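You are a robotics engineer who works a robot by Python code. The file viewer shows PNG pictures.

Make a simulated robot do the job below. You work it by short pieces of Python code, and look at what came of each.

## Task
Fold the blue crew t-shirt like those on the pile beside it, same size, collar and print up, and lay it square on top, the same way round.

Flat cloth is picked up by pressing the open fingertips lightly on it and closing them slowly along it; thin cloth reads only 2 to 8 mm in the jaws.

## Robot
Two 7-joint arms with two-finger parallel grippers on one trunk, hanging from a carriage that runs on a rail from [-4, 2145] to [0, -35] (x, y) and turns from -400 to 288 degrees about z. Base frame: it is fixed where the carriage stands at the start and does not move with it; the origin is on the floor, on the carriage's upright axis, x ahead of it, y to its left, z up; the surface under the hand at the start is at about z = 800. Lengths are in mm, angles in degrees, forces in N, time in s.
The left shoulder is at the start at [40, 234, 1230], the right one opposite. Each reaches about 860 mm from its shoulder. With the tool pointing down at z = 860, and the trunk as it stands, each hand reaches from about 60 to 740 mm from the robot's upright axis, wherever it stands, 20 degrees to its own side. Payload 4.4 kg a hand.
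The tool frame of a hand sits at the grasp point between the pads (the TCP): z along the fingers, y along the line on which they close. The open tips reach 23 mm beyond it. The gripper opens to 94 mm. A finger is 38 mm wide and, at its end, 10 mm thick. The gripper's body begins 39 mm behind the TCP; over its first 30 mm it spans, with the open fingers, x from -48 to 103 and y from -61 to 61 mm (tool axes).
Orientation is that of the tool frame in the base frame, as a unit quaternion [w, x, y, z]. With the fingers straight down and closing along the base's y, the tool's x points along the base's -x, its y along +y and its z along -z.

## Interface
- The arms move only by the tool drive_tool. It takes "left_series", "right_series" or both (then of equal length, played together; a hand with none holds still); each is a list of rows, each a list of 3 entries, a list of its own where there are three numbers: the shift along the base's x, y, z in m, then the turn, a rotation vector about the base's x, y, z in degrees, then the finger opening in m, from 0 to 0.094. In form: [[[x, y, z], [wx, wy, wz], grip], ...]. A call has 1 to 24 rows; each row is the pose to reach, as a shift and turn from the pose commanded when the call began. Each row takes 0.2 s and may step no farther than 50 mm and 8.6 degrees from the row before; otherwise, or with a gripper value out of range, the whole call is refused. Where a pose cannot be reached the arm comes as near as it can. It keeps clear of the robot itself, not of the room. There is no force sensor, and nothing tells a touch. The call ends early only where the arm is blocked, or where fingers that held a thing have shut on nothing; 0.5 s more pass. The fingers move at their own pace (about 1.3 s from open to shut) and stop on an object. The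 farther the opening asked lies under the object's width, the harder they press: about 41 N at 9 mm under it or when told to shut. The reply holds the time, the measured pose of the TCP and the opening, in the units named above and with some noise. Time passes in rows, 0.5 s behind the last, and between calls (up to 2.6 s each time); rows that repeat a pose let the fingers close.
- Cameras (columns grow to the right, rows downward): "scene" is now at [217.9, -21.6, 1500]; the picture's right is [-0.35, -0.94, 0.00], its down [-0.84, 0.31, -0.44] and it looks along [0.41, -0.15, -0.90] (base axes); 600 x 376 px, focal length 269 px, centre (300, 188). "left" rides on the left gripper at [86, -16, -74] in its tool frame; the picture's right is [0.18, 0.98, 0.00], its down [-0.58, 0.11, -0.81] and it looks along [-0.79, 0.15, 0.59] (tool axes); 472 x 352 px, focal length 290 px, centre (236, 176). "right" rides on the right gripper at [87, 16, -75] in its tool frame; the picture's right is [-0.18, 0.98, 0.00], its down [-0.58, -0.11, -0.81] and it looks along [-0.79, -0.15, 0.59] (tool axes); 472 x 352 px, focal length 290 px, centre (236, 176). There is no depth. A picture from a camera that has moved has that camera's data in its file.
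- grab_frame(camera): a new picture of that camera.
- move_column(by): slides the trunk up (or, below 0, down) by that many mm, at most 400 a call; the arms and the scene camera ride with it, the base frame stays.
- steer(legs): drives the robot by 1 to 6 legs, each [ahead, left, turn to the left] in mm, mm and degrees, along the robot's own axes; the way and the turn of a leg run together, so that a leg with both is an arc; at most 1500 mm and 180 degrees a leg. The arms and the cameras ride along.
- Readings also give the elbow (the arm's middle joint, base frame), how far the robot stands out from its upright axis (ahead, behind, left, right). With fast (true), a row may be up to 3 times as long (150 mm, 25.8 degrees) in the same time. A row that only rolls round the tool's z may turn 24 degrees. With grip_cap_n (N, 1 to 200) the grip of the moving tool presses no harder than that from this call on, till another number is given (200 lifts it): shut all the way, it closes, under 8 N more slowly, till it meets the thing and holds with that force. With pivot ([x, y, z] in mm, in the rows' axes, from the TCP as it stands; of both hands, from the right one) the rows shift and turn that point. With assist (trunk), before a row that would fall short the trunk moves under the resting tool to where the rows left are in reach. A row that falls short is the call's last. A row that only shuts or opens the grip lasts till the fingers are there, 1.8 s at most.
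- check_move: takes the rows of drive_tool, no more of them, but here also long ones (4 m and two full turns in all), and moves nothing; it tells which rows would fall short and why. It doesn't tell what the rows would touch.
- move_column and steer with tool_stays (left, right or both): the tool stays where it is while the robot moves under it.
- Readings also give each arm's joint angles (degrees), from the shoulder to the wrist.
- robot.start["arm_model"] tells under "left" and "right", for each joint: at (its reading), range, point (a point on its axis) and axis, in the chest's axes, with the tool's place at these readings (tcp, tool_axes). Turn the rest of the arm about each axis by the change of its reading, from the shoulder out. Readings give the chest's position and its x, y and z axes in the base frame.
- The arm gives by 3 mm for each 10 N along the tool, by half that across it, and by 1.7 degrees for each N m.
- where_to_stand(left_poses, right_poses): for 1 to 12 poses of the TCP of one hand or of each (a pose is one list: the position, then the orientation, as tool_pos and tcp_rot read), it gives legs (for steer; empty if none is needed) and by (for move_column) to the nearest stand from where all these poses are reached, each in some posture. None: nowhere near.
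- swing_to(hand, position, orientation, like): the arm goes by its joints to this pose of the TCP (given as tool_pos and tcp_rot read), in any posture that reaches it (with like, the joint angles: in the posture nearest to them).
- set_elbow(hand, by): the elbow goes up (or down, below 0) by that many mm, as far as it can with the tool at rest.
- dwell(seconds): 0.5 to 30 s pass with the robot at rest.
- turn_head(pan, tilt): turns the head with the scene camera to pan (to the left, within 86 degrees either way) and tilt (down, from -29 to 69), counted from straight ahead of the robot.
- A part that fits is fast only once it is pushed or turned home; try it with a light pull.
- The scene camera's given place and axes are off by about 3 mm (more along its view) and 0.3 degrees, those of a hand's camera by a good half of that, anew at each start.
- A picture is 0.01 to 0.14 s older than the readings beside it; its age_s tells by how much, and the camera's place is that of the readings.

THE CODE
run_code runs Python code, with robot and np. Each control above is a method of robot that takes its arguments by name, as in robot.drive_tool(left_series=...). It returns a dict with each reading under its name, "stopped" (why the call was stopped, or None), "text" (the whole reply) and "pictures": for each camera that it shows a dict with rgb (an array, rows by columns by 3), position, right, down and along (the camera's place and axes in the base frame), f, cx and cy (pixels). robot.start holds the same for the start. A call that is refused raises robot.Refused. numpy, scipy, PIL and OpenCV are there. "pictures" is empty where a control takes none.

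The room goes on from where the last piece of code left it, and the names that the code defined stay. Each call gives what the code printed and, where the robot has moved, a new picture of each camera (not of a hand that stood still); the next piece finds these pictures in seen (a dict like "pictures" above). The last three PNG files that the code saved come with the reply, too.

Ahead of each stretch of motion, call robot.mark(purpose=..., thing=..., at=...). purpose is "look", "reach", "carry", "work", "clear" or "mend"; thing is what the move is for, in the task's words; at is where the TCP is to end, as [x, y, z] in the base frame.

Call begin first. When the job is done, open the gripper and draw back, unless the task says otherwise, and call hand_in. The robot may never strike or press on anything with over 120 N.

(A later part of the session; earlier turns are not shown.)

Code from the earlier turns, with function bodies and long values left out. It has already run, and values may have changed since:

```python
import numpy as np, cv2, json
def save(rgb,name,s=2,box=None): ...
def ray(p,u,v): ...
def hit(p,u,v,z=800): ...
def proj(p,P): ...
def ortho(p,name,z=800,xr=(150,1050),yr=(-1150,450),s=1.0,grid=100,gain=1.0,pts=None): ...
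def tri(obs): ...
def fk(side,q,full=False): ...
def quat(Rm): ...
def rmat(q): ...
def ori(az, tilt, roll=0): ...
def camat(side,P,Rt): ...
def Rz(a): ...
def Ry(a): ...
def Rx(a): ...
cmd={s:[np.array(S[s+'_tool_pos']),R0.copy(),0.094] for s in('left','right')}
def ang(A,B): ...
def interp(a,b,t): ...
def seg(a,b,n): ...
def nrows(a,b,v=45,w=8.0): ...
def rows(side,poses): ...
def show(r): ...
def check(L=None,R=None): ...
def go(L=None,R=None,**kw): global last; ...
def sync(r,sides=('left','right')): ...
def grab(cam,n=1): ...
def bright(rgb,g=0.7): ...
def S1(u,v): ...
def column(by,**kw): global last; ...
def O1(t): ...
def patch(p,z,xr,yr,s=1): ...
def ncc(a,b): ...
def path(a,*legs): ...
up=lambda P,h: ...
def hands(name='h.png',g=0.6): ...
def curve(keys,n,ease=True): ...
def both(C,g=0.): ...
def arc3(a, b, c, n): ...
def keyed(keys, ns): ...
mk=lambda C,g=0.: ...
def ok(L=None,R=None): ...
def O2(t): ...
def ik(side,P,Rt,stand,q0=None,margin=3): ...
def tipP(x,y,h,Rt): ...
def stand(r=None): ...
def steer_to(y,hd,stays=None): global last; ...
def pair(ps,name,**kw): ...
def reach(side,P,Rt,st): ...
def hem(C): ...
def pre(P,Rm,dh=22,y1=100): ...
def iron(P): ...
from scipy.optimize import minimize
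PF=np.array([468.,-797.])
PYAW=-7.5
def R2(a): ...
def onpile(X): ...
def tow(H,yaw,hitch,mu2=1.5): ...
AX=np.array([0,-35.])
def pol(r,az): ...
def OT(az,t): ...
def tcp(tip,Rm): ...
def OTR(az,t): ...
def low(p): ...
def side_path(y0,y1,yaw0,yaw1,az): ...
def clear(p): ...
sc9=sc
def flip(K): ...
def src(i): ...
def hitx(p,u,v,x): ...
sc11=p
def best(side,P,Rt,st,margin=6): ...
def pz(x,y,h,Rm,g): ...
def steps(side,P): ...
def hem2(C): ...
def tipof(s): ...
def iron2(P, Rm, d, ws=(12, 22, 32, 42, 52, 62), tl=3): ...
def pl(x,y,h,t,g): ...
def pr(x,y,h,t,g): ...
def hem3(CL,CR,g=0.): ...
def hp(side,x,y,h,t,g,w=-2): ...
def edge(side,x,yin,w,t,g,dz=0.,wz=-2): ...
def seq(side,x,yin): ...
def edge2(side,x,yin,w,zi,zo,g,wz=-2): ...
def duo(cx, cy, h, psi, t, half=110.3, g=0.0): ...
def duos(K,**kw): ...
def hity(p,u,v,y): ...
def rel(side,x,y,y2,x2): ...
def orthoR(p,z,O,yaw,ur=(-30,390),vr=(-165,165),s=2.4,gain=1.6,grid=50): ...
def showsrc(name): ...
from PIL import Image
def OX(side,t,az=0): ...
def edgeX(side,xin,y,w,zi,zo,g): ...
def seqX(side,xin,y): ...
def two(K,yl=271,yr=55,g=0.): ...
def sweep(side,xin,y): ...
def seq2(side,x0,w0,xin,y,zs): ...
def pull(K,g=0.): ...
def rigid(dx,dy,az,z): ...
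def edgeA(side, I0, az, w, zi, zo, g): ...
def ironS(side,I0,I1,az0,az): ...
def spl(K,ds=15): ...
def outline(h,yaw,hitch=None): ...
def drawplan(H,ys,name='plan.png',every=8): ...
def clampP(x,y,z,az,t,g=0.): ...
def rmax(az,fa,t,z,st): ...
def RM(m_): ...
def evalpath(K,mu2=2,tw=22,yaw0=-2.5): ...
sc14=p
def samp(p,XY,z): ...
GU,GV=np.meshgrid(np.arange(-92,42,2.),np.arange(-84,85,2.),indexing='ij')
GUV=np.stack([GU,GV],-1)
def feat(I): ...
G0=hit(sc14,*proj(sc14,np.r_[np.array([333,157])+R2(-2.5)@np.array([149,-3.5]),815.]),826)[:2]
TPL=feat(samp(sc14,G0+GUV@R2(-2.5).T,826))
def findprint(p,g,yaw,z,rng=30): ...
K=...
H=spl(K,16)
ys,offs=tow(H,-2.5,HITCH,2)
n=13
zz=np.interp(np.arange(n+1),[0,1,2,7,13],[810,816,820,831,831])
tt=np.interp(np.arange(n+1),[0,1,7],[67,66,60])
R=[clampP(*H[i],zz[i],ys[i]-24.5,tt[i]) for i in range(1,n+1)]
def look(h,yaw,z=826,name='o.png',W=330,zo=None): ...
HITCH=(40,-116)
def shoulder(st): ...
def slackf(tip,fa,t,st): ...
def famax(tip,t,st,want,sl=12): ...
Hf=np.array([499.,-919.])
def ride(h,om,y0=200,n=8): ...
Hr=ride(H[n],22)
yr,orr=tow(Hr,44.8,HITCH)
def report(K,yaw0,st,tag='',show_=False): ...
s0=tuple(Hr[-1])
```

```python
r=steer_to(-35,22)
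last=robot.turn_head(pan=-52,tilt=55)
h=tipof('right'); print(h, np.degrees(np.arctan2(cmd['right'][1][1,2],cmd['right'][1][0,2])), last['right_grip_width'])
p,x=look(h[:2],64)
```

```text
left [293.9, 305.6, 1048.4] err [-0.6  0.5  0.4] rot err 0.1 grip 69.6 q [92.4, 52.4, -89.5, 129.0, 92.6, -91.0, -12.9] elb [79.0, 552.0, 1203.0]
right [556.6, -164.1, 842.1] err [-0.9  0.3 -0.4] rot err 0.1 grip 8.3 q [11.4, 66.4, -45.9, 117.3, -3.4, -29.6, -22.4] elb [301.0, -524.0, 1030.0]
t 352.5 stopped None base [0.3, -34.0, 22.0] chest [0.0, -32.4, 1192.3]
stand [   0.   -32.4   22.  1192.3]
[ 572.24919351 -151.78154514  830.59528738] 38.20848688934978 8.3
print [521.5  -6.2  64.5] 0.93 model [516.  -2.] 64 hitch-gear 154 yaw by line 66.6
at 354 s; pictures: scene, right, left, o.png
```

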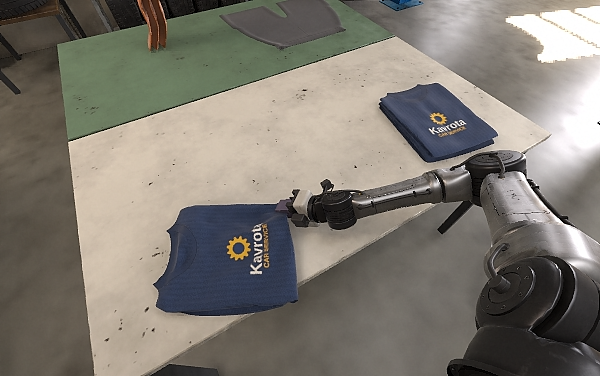

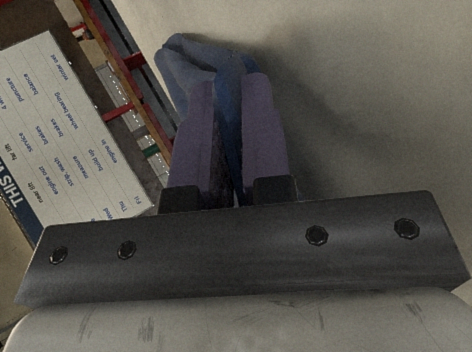

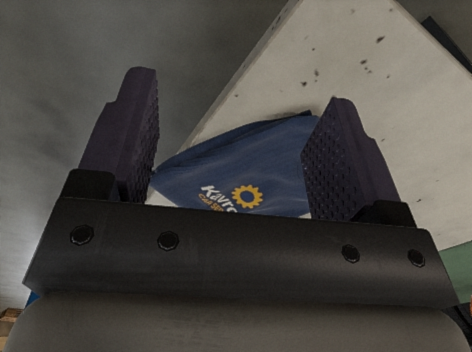

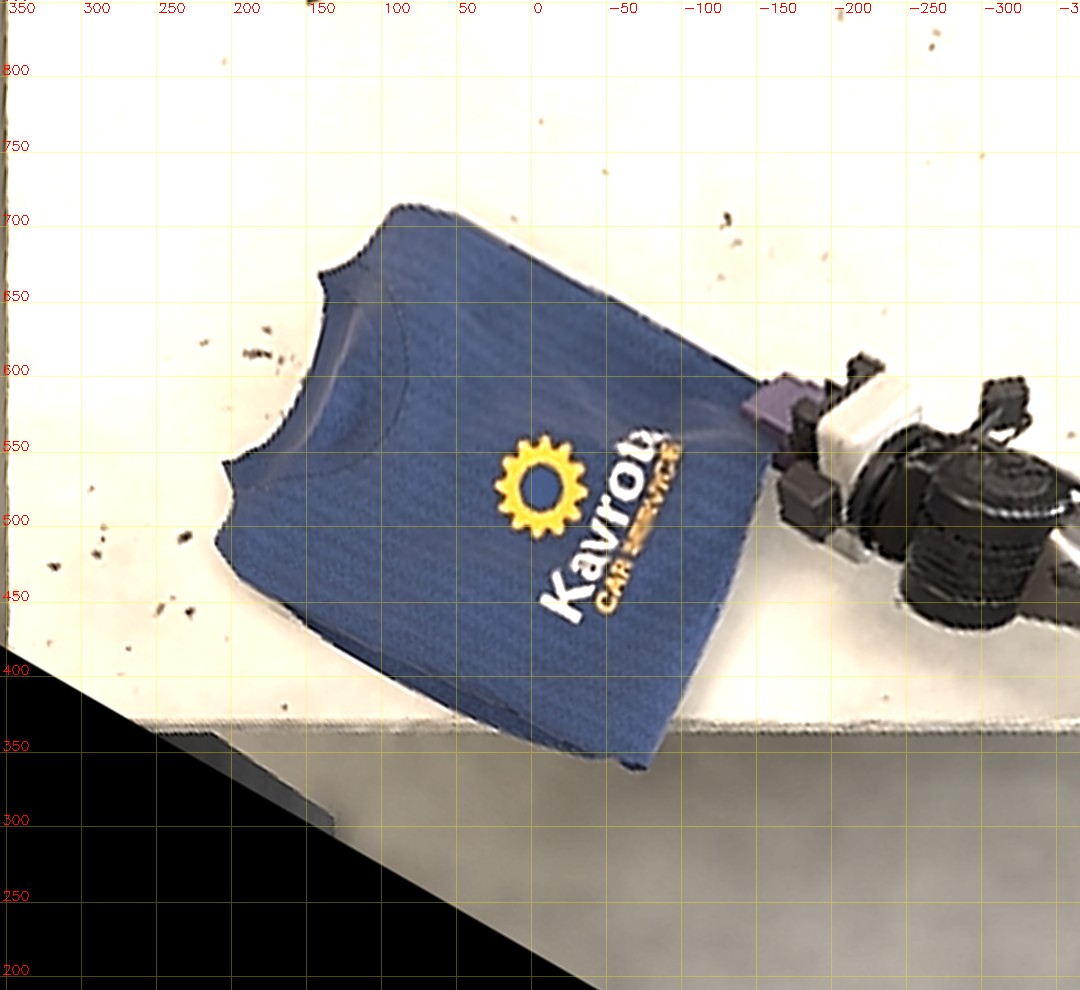

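```python
sc15=grab('scene',10)
for z in(824,829,834): print(z,findprint(sc15,(619,-815),-7.5,z,rng=15),findprint(sc11,(619,-815),-7.5,z,rng=15))
B=orthoR(sc15,828,PF,PYAW,ur=(-40,400),vr=(-180,200),s=2.0,gain=1.3); A=orthoR(sc15,800,PF,PYAW,ur=(-40,400),vr=(-180,200),s=2.0,gain=1.3)
Image.fromarray(np.hstack([A,B])).save('cmp.png')
print(np.round(sc15['position']),np.round(sc11['position']))
print(np.round(ik('right',cmd['right'][0],cmd['right'][1],(-34,22,1020))[1]))
column(-172,tool_stays='right'); sync(last); print(last['text'])
```

```text
824 (array([ 621.5, -822.3,   -8. ]), np.float64(0.91)) (array([ 622.6, -824.5,   -7.9]), np.float64(0.91))
829 (array([ 618.5, -815.9,   -7.8]), np.float64(0.92)) (array([ 619.5, -817.3,   -7.9]), np.float64(0.91))
834 (array([ 615.7, -809.8,   -8. ]), np.float64(0.92)) (array([ 616.4, -810.1,   -7.7]), np.float64(0.91))
[ 211.   -8. 1473.] [ 218.   50. 1432.]
[ 27.  79. -41. 134.  27. -42. -33.]
left [293.5, 305.6, 877.0] err [-0.4  0.   0.6] rot err 0.0 grip 69.6 q [92.4, 52.5, -89.4, 129.0, 92.6, -91.1, -12.9] elb [79.0, 551.9, 1032.0]
right [555.9, -164.3, 843.1] err [-0.7 -0.2  1. ] rot err 0.2 grip 8.3 q [30.0, 80.4, -44.9, 133.7, 26.3, -41.0, -31.7] elb [319.0, -551.0, 959.0]
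t 357.1 stopped None base [0.3, -34.2, 22.0] chest [-0.1, -32.6, 1020.6]
time: 357.1
left_tool_pos: [293.5, 305.6, 877.0]
left_tcp_rot: [0.0, 0.556, 0.831, 0.001]
left_grip_width: 69.6
left_joint angles: [92.4, 52.5, -89.4, 129.0, 92.6, -91.1, -12.9]
left_elbow: [79.0, 551.9, 1032.0]
right_tool_pos: [555.9, -164.3, 843.1]
right_tcp_rot: [-0.45, 0.78, -0.378, 0.217]
right_grip_width: 8.3
right_joint angles: [30.0, 80.4, -44.9, 133.7, 26.3, -41.0, -31.7]
right_elbow: [319.0, -551.0, 959.0]
trunk travel left (down, up): [-157.0, 613.0]
robot x, y, heading: [0.3, -34.2, 22.0]
stands out: [500.0, 90.0, 580.0, 680.0]
chest position: [-0.1, -32.6, 1020.6]
chest axes: [[0.927, 0.3751, 0.0], [-0.3751, 0.927, 0.0], [0.0, 0.0, 1.0]]
head pan, tilt: [-52.0, 54.9]
at 357 s; pictures: scene, left, cmp.png
```

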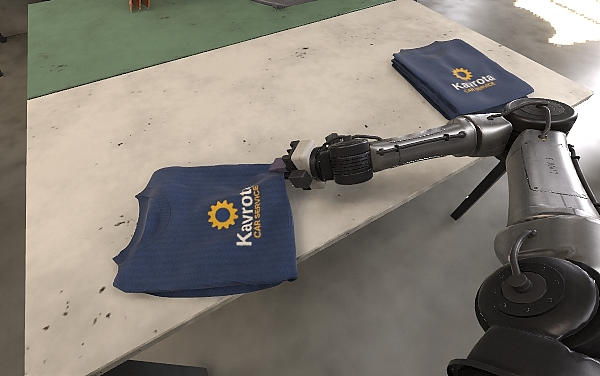

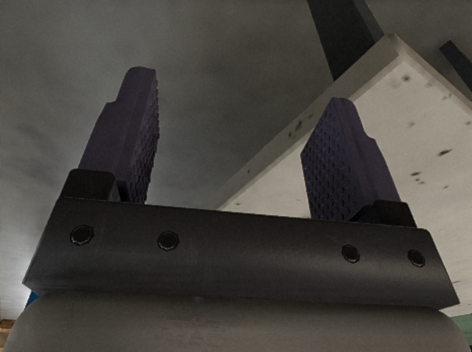

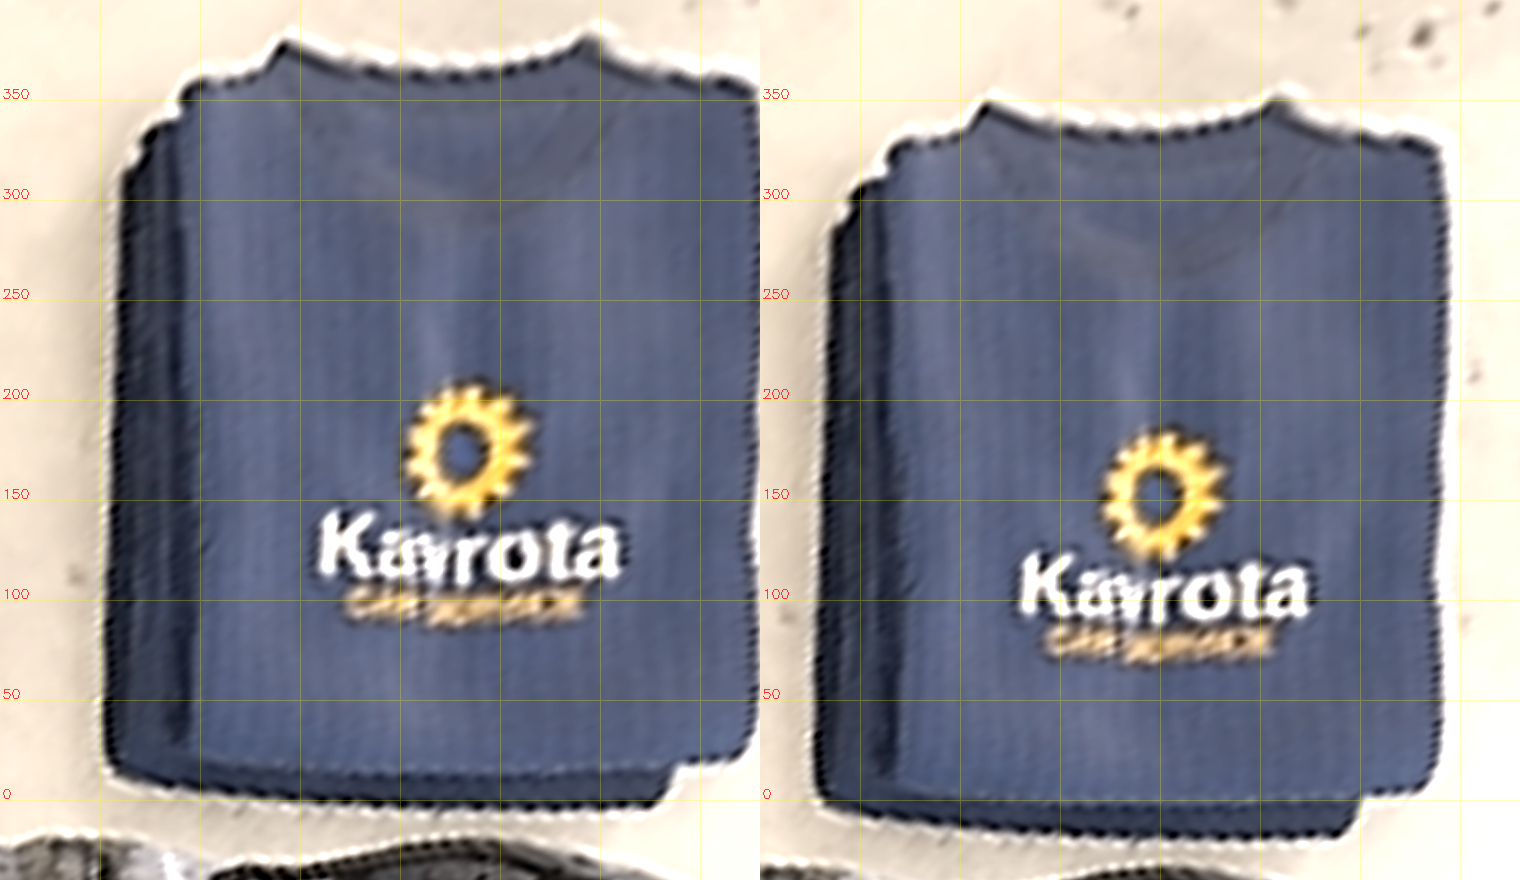

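```python
sc16=grab('scene',10); print(np.round(sc16['position']))
for z in(824,829,834,839): print(z,findprint(sc15,(619,-815),-7.5,z,rng=15)[0],findprint(sc16,(619,-815),-7.5,z,rng=22))
p=sc16
for z in(820,826,832): print('mine',z,findprint(sc15,(521,-6),64,z,rng=8)[0],findprint(sc16,(521,-6),64,z,rng=8))
save(bright(sc16['rgb'],0.6),'z.png',7,box=(380,20,560,140))
ST=(-33.5,22,1020)
h0=tipof('right'); print(h0)
KP=[tuple(h0[:2]),(690,-245),(800,-358),pol(975,-27),pol(1022,-34),pol(1052,-42),pol(1070,-50),pol(1064,-55),pol(1041,-58.4),Hf]
Hh,yy=report(KP,64.5,ST,'p',True)
```

```text
[ 211.   -8. 1301.]
824 [ 621.5 -822.3   -8. ] (array([ 623.3, -826.7,   -7.8]), np.float64(0.88))
829 [ 618.5 -815.9   -7.8] (array([ 619.3, -818.2,   -7.8]), np.float64(0.89))
834 [ 615.7 -809.8   -8. ] (array([ 615.3, -809.7,   -7.8]), np.float64(0.88))
839 [ 612.8 -803.6   -7.8] (array([ 611.3, -801. ,   -7.8]), np.float64(0.88))
mine 820 [524.3  -6.4  64.1] (array([525.6,  -6.7,  64.3]), np.float64(0.9))
mine 826 [521.5  -6.2  64.4] (array([522.1,  -6.4,  64.1]), np.float64(0.9))
mine 832 [518.8  -5.9  64.5] (array([518.5,  -6. ,  64.4]), np.float64(0.9))
[ 571.49694387 -151.93798804  831.57107975]
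p err(1,3,2) [1.4, -3.7, -1.7] len 1100 max twist 31.0
  offs [34, 25, 17, 9, 4, 1, -5, -18, -32, -35, -31, -27, -24, -23, -22, -23, -29, -37] -38
  yaw [64, 73, 80, 84, 86, 87, 87, 84, 77, 68, 58, 50, 42, 35, 28, 20, 12, 2, -10]
  twist [0, 0, 0, 0, 0, 0, 7, 23, 31, 31, 29, 29, 29, 30, 30, 26, 17, 0, 0]
at 357 s; pictures: z.png, plan.png
```

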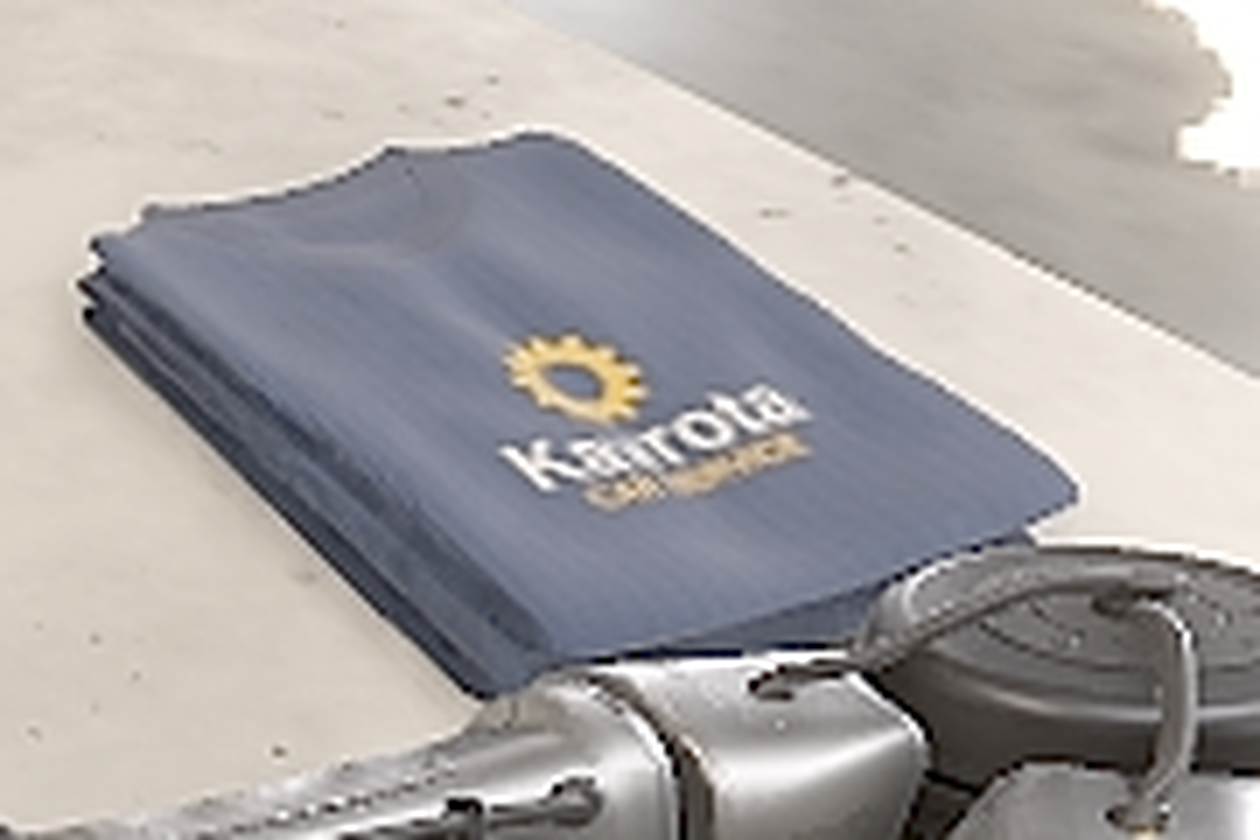

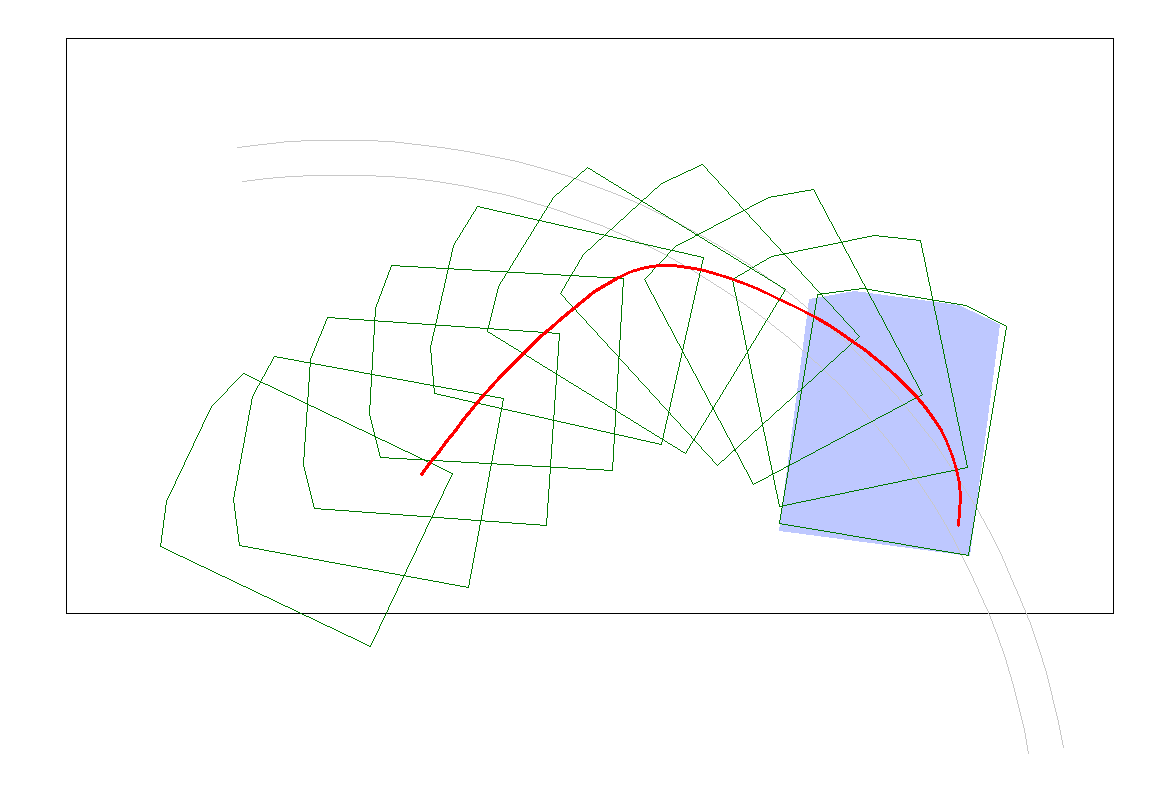

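```python
GP=np.array([615.8,-810.5]); YP=-7.9
Hf=GP+R2(YP)@(np.array([2,-3])-np.array([109,112.5])); print(Hf)
KP[-1]=tuple(Hf)
Hh=spl(KP,25); yy,oo=tow(Hh,64.5,HITCH,2); azs=np.degrees(np.arctan2(Hh[:,1]+35,Hh[:,0]))
zs=np.interp(Hh[:,1],[-560,-470,-380],[888,866,832]); zs=np.where(azs<-44,np.interp(azs,[-54,-44],[868,888]),zs)
ts=np.interp(Hh[:,1],[-560,-400],[63,60])
fa=np.array([famax((*h,z),t,ST,y-26,sl=13) for h,y,z,t in zip(Hh,yy,zs,ts)])
for i in range(len(fa)-2,0,-1): fa[i]=min(fa[i],fa[i+1]+5.5)
f2=np.convolve(np.r_[fa[0],fa,fa[-1]],[.25,.5,.25],'valid'); fa=f2
print(np.c_[np.arange(len(Hh)),Hh,azs,yy,fa,zs,[slackf((*h,z),f,t,ST) for h,z,f,t in zip(Hh,zs,fa,ts)]].round().astype(int))
PATH=[clampP(*h,z,f,t) for h,z,f,t in zip(Hh,zs,fa,ts)]
R=PATH[1:25]; print(steps('right',R)); check(None,R); check(None,PATH[2::2]);
```

```text
[ 493.94064237 -910.19727658]
[[   0  571 -152  -12   64   39  832  363]
 [   1  591 -167  -13   68   42  832  337]
 [   2  611 -182  -13   72   46  832  309]
 [   3  631 -197  -14   75   49  832  281]
 [   4  650 -212  -15   77   51  832  252]
 [   5  670 -228  -16   80   54  832  225]
 [   6  689 -244  -17   82   55  832  197]
 [   7  707 -260  -18   83   57  832  171]
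 [   8  725 -277  -18   84   58  832  146]
 [   9  743 -295  -19   85   59  832  121]
 [  10  760 -313  -20   86   60  832   97]
 [  11  777 -331  -21   86   60  832   74]
 [  12  793 -350  -22   87   60  832   53]
 [  13  809 -369  -22   87   56  832   40]
 [  14  824 -388  -23   87   51  835   33]
 [  15  839 -408  -24   86   46  843   27]
 [  16  851 -430  -25   86   40  851   22]
 [  17  862 -452  -26   84   35  859   18]
 [  18  868 -476  -27   82   29  867   15]
 [  19  871 -501  -28   79   24  874   14]
 [  20  869 -526  -29   75   20  880   14]
 [  21  865 -550  -31   71   16  886   14]
 [  22  859 -574  -32   67   13  888   14]
 [  23  851 -597  -33   64    9  888   14]
 [  24  842 -621  -35   60    6  888   14]
 [  25  832 -643  -36   56    3  888   14]
 [  26  822 -666  -38   53    0  888   14]
 [  27  811 -688  -39   49   -4  888   14]
 [  28  799 -710  -40   46   -7  888   14]
 [  29  786 -731  -42   43  -10  888   14]
 [  30  773 -752  -43   40  -13  888   14]
 [  31  759 -773  -44   37  -16  888   14]
 [  32  744 -793  -46   34  -19  885   14]
 [  33  729 -812  -47   31  -23  882   14]
 [  34  712 -831  -48   28  -25  880   14]
 [  35  695 -848  -49   25  -27  877   14]
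 [  36  676 -865  -51   22  -29  874   13]
 [  37  657 -880  -52   19  -30  872   13]
 [  38  636 -893  -53   15  -30  869   14]
 [  39  614 -905  -55   12  -29  868   14]
 [  40  591 -914  -56    8  -27  868   13]
 [  41  567 -920  -57    4  -26  868   17]
 [  42  542 -921  -59   -1  -28  868   29]
 [  43  518 -917  -60   -6  -32  868   51]
 [  44  494 -910  -61  -11  -36  868   72]]
(np.float64(26.1), np.float64(5.5))
every row is in reach
every row is in reach
at 357 s; pictures: scene
```

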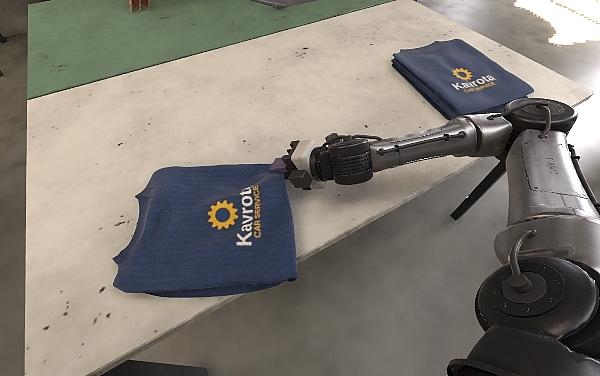

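```python
robot.mark(purpose='carry',thing='blue crew t-shirt',at=[float(v) for v in PATH[-1][0]])
go(None,PATH[1:17]); p,x=look(Hh[16],yy[16],z=830)
```

```text
left [293.3, 305.6, 876.6] err [-0.2  0.  -0.4] rot err 0.0 grip 69.6 q [92.4, 52.5, -89.4, 129.0, 92.6, -91.0, -12.9] elb [79.0, 552.1, 1031.0]
right [837.0, -442.7, 862.1] err [ 0.8 -0.1  0. ] rot err 0.4 grip 8.3 q [59.4, 62.6, -42.3, 40.2, 117.1, -54.7, -153.7] elb [409.0, -468.0, 943.0]
t 361.3 stopped None base [0.3, -34.2, 22.0] chest [-0.2, -32.5, 1020.3]
print [ 759.7 -306.9   83.5] 0.73 model [ 744. -311.] 85.6 hitch-gear 153 yaw by line 84.2
at 361 s; pictures: scene, right, o.png
```

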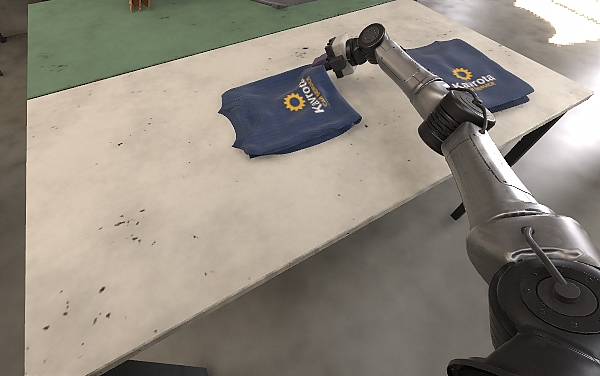

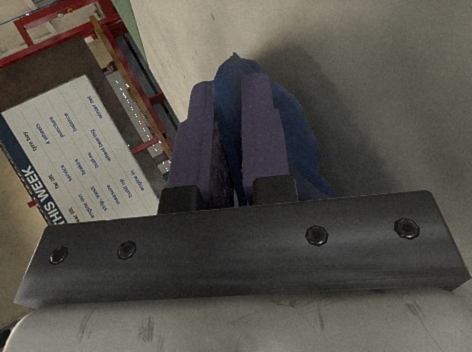

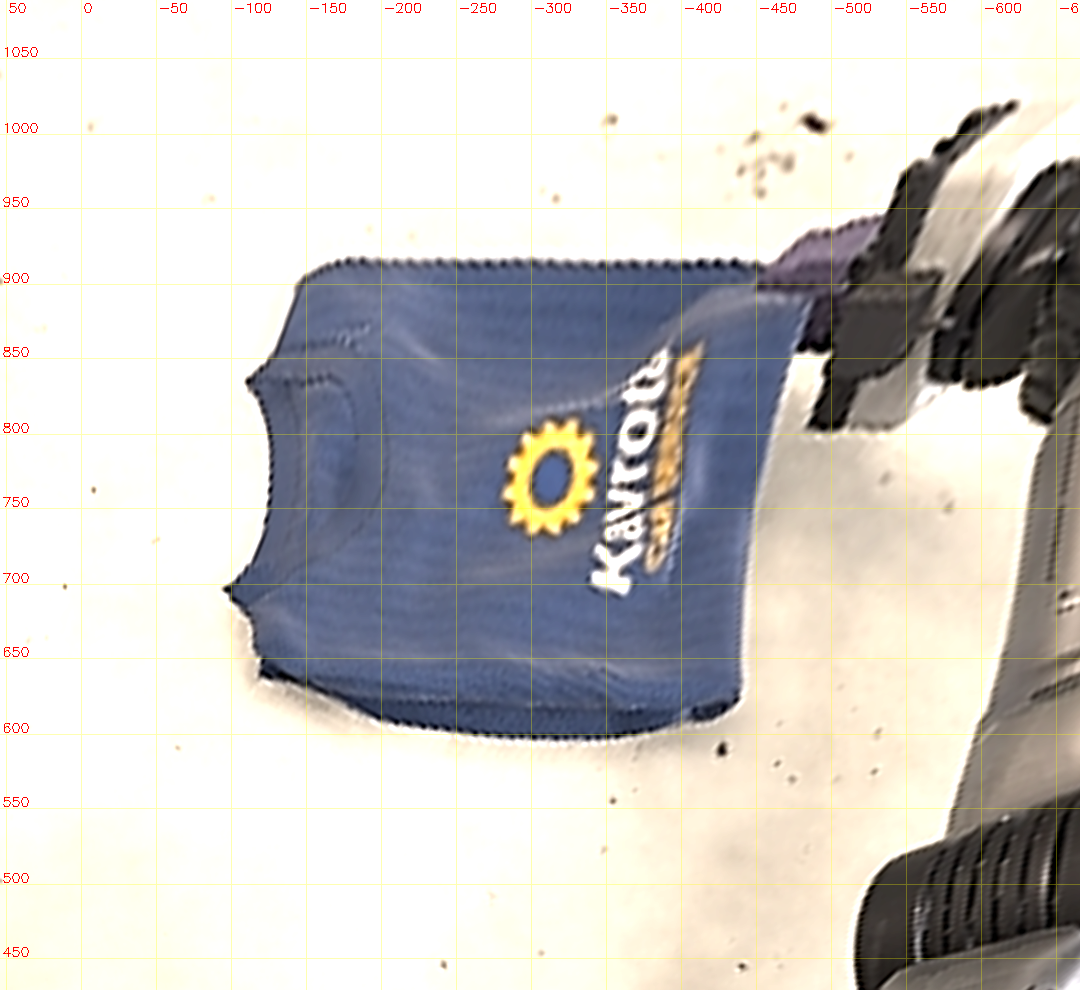

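```python
ok(None,PATH[17:28]); check(None,PATH[17:41]);
go(None,PATH[17:28]); last=robot.turn_head(pan=-66,tilt=48)
p,x=look(Hh[27],yy[27],z=842); save(bright(p['rgb'],0.6),'z.png',5,box=(170,60,450,230))
```

```text
every row is in reach
every row is in reach
left [294.1, 305.8, 876.7] err [ 0.6  0.2 -0.3] rot err 0.1 grip 69.6 q [92.2, 52.5, -89.5, 129.0, 92.4, -90.9, -12.9] elb [79.0, 552.0, 1032.0]
right [791.7, -686.6, 898.5] err [1.3 0.3 0.1] rot err 0.4 grip 8.2 q [56.0, 76.1, -45.3, 35.2, 107.7, -32.1, -126.0] elb [356.0, -527.0, 977.0]
t 364.1 stopped None base [0.3, -34.2, 22.0] chest [0.2, -32.2, 1021.6]
print [ 811.6 -542.2   44.1] 0.52 model [ 794. -529.] 49.4 hitch-gear 146 yaw by line 47.1
at 365 s; pictures: scene, right, o.png, z.png
```

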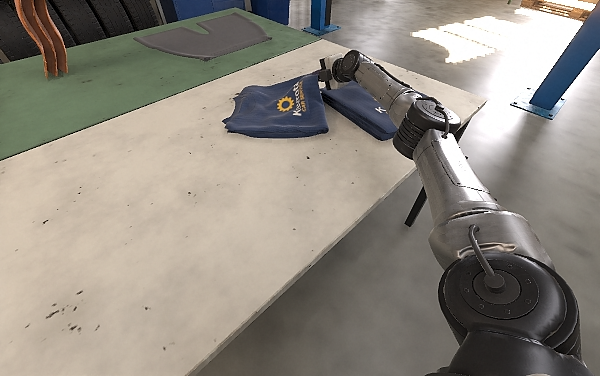

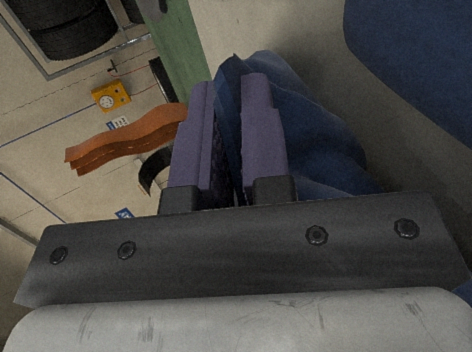

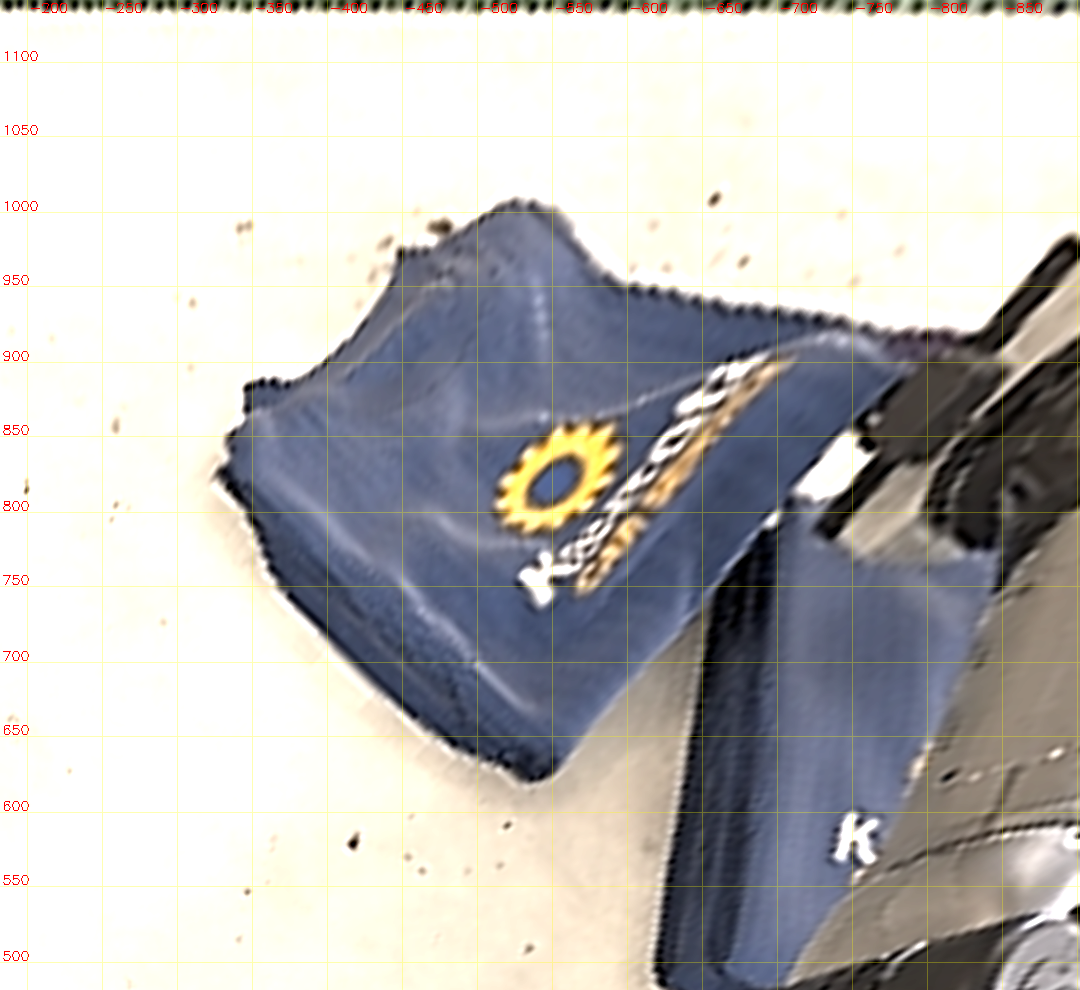

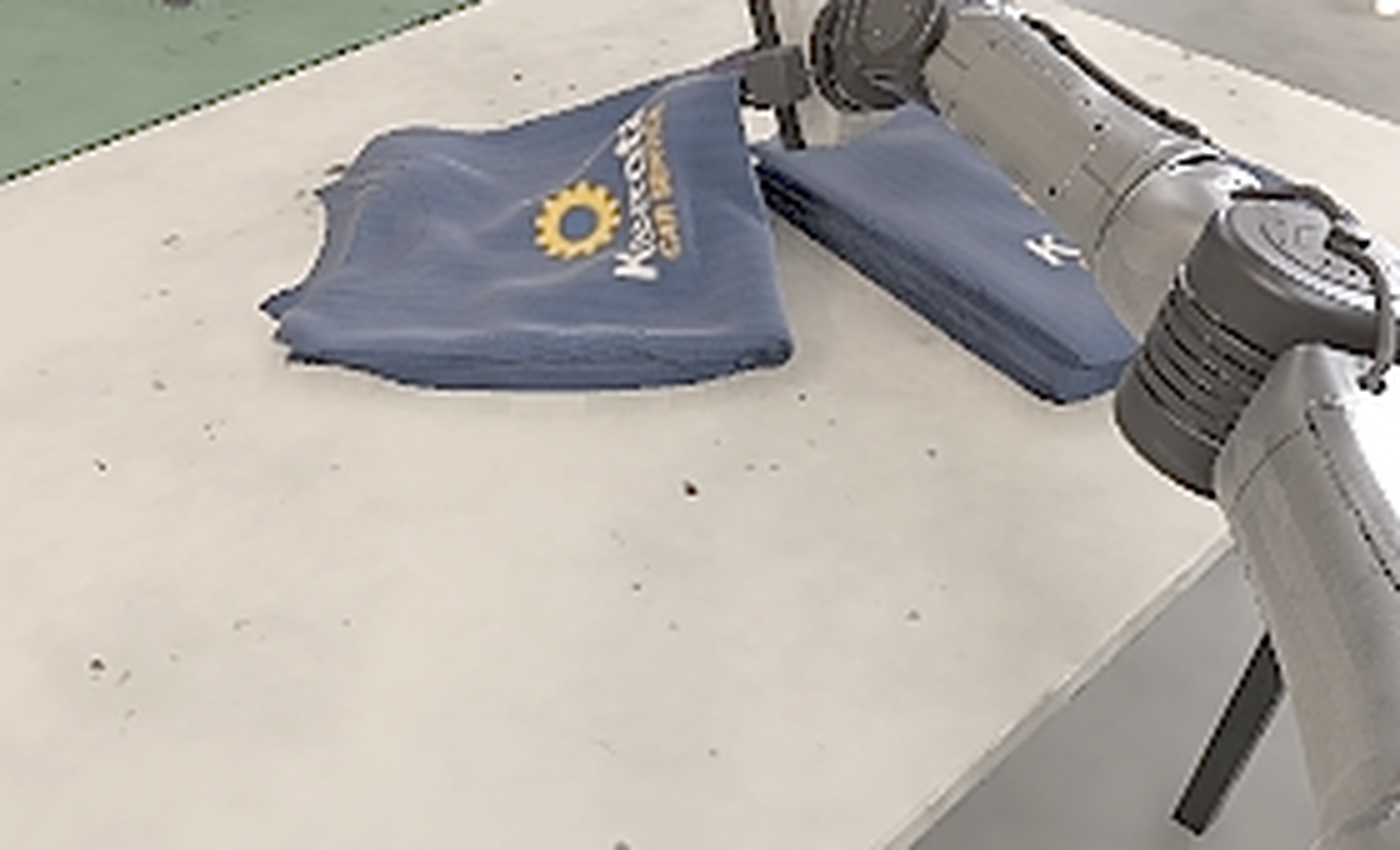

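```python
def px(p,u,v,z,s=5,o=(170,60)): return np.round(hit(p,u/s+o[0],v/s+o[1],z))[:2]
print('FL',px(p,288,358,806),'left edge',px(p,420,390,802),px(p,640,390,802),'NL',px(p,792,352,812),'collar L',px(p,260,305,815),'collar R',px(p,315,192,812),'FR',px(p,385,130,815),'pile NL',px(p,1058,402,802))
print('model',np.round(outline(Hh[27],yy[27])))
go(None,PATH[28:33]); p=grab('scene',6); save(bright(p['rgb'],0.6),'z.png',5,box=(170,40,450,210)); b=grab('right',4); save(bright(b['rgb'],0.55),'h.png',2.5)
```

```text
FL [ 859. -343.] left edge [ 781. -385.] [ 687. -482.] NL [ 640. -568.] collar L [ 907. -356.] collar R [1004. -464.] FR [1037. -551.] pile NL [ 503. -657.]
model [[ 801. -732.]
 [1017. -480.]
 [ 983. -425.]
 [ 869. -327.]
 [ 809. -302.]
 [ 593. -554.]]
left [293.7, 305.8, 876.6] err [ 0.2  0.2 -0.4] rot err 0.0 grip 69.6 q [92.2, 52.5, -89.5, 129.0, 92.4, -90.9, -12.9] elb [79.0, 552.0, 1032.0]
right [726.4, -785.2, 895.2] err [ 1.3  0.8 -0.2] rot err 0.2 grip 8.2 q [45.8, 83.6, -46.6, 34.7, 107.9, -24.4, -112.4] elb [320.0, -555.0, 992.0]
t 366.8 stopped None base [0.3, -34.2, 22.0] chest [-0.1, -32.2, 1021.6]
at 367 s; pictures: scene, right, z.png, h.png
```

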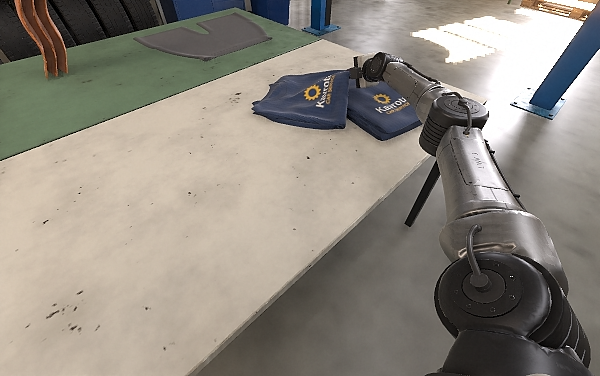

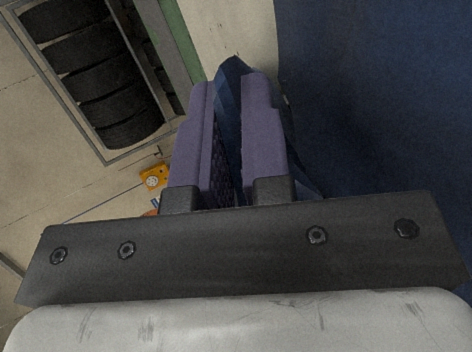

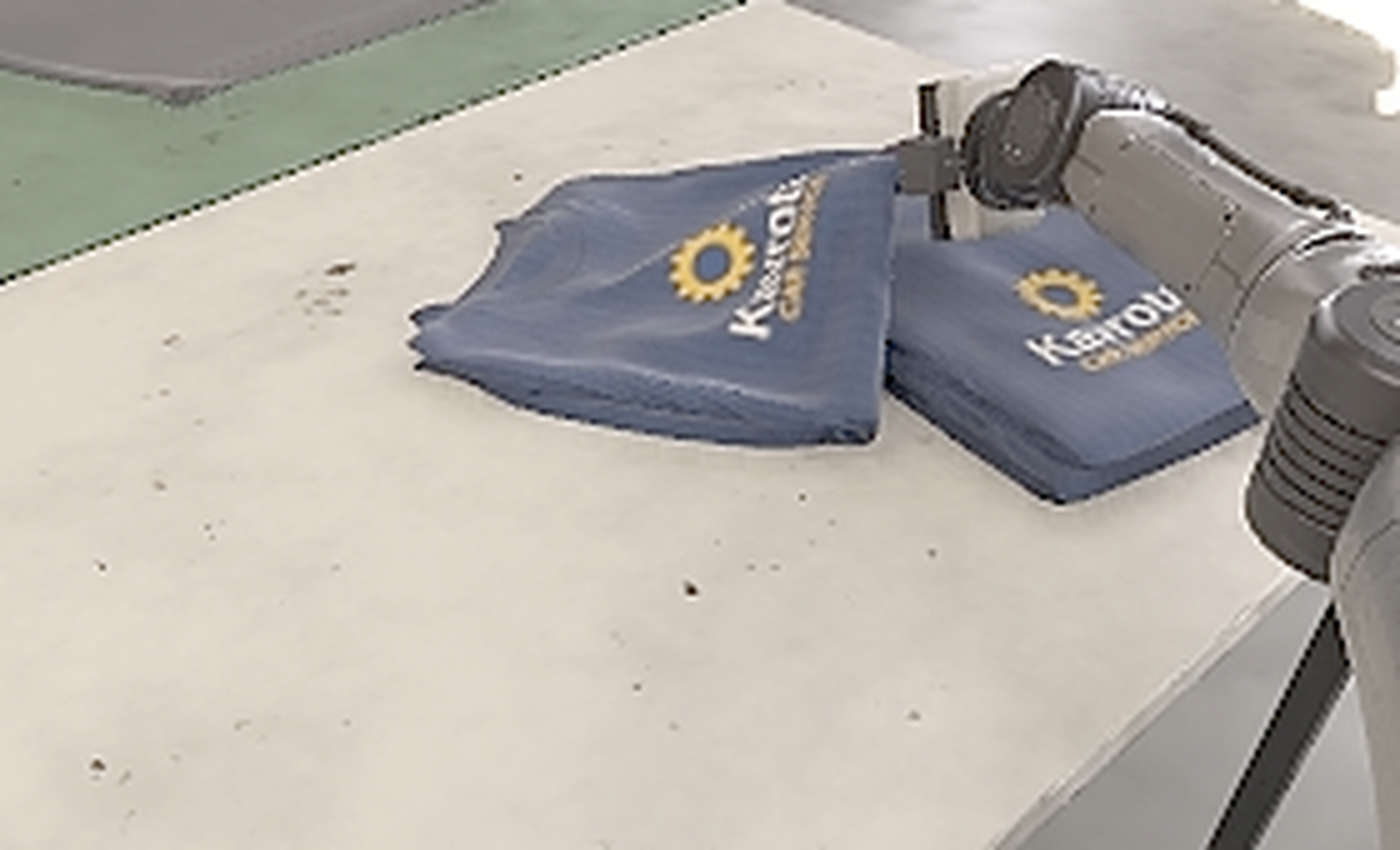

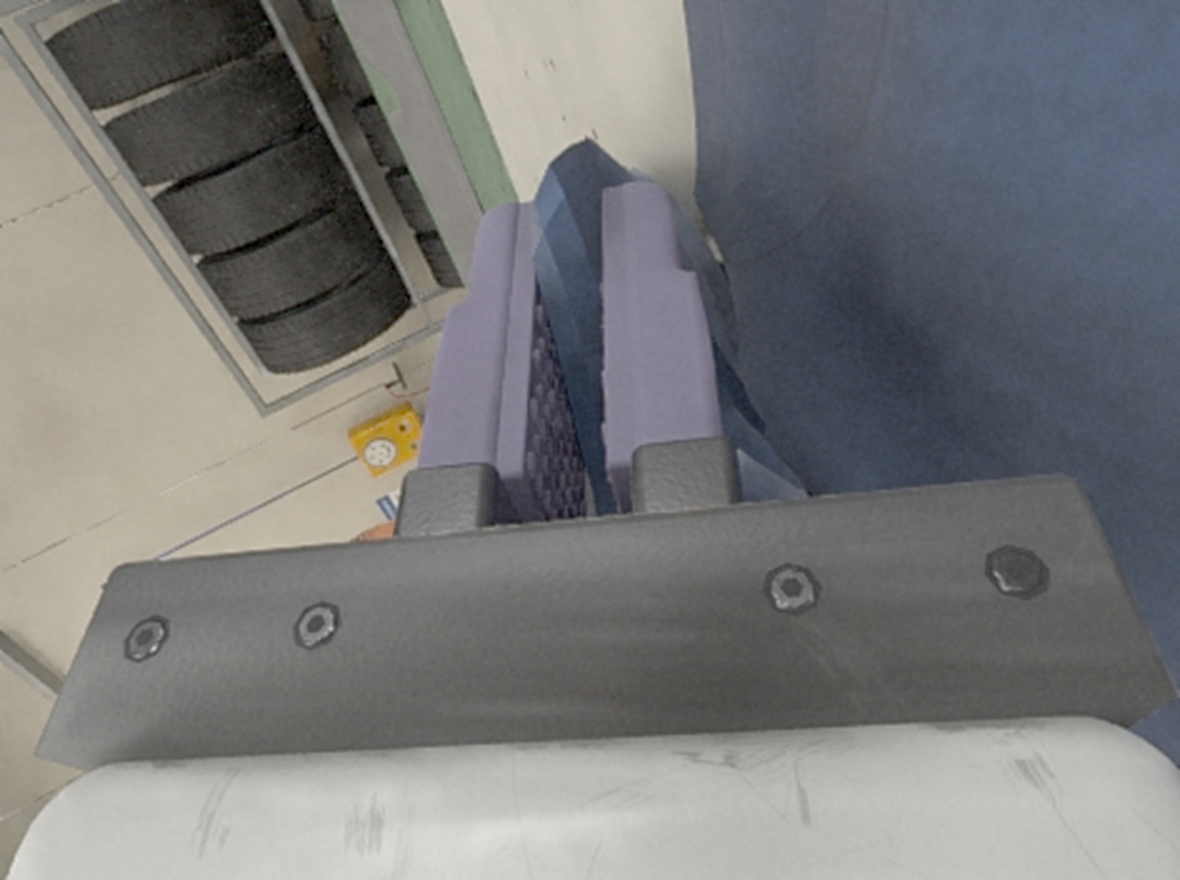

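```python
o=(170,40)
pts={'FL':(415,368,806),'le1':(540,413,802),'le2':(770,447,802),'NL':(875,440,808),'collarL':(410,318,815),'collarR':(497,225,812),'FR':(570,178,815),'gear':(712,263,845),'pileNL':(1058,502,802)}
Q={k:px(p,u,v,z,5,o) for k,(u,v,z) in pts.items()}; print(Q)
def azd(a,b): d=np.array(b,float)-a; return round(float(np.degrees(np.arctan2(d[1],d[0]))),1)
print('left edge',azd(Q['NL'],Q['FL']),azd(Q['le2'],Q['le1']),'collar line',azd(Q['collarR'],Q['collarL'])-90,'FL-FR',azd(Q['FR'],Q['FL'])-90,'model',yy[32], 'hitch',Hh[32])
print('dist hitch-FL',np.linalg.norm(Q['FL']-Hh[32]),'az',azd(Hh[32],Q['FL']))
print('pile print',findprint(p,GP,-7.9,833,rng=8))
# reference shape from the flat state
ref={'tip':(363,40),'FL':(655,278),'NL':(338,288),'collarL':(675,208),'collarR':(673,73),'FR':(650,10)}
print({k:np.round(R2(2.5)@(np.array(v,float)-ref['tip'])) for k,v in ref.items()})
```

```text
{'FL': array([ 885., -461.]), 'le1': array([ 792., -491.]), 'le2': array([ 662., -572.]), 'NL': array([ 616., -619.]), 'collarL': array([ 925., -489.]), 'collarR': array([ 990., -620.]), 'FR': array([1004., -707.]), 'gear': array([ 795., -653.]), 'pileNL': array([ 503., -657.])}
left edge 30.4 31.9 collar line 26.400000000000006 FL-FR 25.799999999999997 model 34.33418647381944 hitch [ 744.4590535  -792.84320391]
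dist hitch-FL 360.3771214005771 az 67.0
pile print (array([ 615.8, -809.9,   -8.2]), np.float64(0.87))
{'tip': array([0., 0.]), 'FL': array([281., 251.]), 'NL': array([-36., 247.]), 'collarL': array([304., 181.]), 'collarR': array([308.,  46.]), 'FR': array([288., -17.])}
at 367 s; pictures: none, as the robot has not moved
```

```python
def hook(h,d0,bulge,n=None):
    h=np.array(h,float); d=Hf-h; L_=np.linalg.norm(d); nrm=np.array([-d[1],d[0]])/L_
    s=np.linspace(0,1,n+1); return h+s[:,None]*d+(4*bulge*s*(1-s))[:,None]*nrm
for bl in(0,10,20,30,40,50):
    Hk=hook(Hh[32],None,bl,12); res=[tow(Hk,26.5,HITCH,mu) for mu in(1,2,3)]
    print(bl,[round(float(r[0][-1]),1) for r in res],res[1][1].round(),np.round(np.linalg.norm(Hk-AX,axis=1).max()))
```

```text
0 [-5.0, -5.6, -6.1] [-39. -35. -32. -28. -25. -23. -20. -18. -16. -14. -13. -11.] 1062.0
10 [-6.4, -7.5, -8.3] [-32. -30. -28. -26. -25. -23. -22. -21. -20. -19. -18. -17.] 1062.0
20 [-7.7, -9.4, -10.6] [-26. -25. -25. -24. -24. -24. -24. -23. -23. -23. -23. -23.] 1062.0
30 [-8.9, -11.0, -12.4] [-19. -20. -21. -23. -24. -24. -25. -26. -27. -27. -28. -28.] 1064.0
40 [-10.1, -12.7, -14.4] [-14. -16. -18. -21. -23. -25. -27. -29. -30. -31. -32. -32.] 1070.0
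50 [-11.3, -14.4, -16.3] [ -9. -12. -15. -19. -22. -26. -29. -31. -33. -35. -36. -36.] 1078.0
at 367 s; pictures: none, as the robot has not moved
```

```python
Hk=hook(Hh[32],None,18,14); yk,ok_=tow(Hk,26.5,HITCH,2)
zk=np.interp(np.arange(15),[0,5,10,14],[885,882,872,868])
fk_=np.array([famax((*h,z),63,ST,y-26,sl=12) for h,y,z in zip(Hk,yk,zk)]); fk_=np.minimum(fk_,fa[32]+1)
print(np.c_[Hk,yk,fk_].round())
R=[clampP(*h,z,f,63) for h,z,f in zip(Hk,zk,fk_)][1:7]; print(steps('right',R)); ok(None,R)
go(None,R); p=grab('scene',6); save(bright(p['rgb'],0.6),'z.png',6,box=(230,30,460,180)); b=grab('right',4); save(bright(b['rgb'],0.55),'h.png',2)
```

```text
[[ 744. -793.   26.  -18.]
 [ 729. -806.   24.  -18.]
 [ 712. -818.   21.  -18.]
 [ 696. -829.   18.  -18.]
 [ 679. -840.   16.  -18.]
 [ 662. -850.   13.  -18.]
 [ 645. -859.   10.  -18.]
 [ 627. -868.    8.  -18.]
 [ 609. -876.    5.  -21.]
 [ 590. -883.    3.  -23.]
 [ 572. -890.    0.  -26.]
 [ 553. -896.   -2.  -28.]
 [ 533. -901.   -4.  -30.]
 [ 514. -906.   -7.  -33.]
 [ 494. -910.   -9.  -35.]]
(np.float64(20.6), np.float64(1.0))
every row is in reach
left [293.5, 305.6, 876.5] err [ 0.   0.  -0.5] rot err 0.0 grip 69.6 q [92.2, 52.5, -89.5, 129.0, 92.4, -90.9, -12.9] elb [79.0, 552.0, 1032.0]
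right [626.1, -852.5, 890.4] err [ 1.   0.1 -0. ] rot err 0.3 grip 8.2 q [59.8, 96.7, -86.9, 39.4, 165.2, -22.3, -148.9] elb [256.0, -587.0, 1030.0]
t 368.5 stopped None base [0.3, -34.2, 22.0] chest [-0.3, -32.5, 1021.6]
at 369 s; pictures: scene, right, z.png, h.png
```

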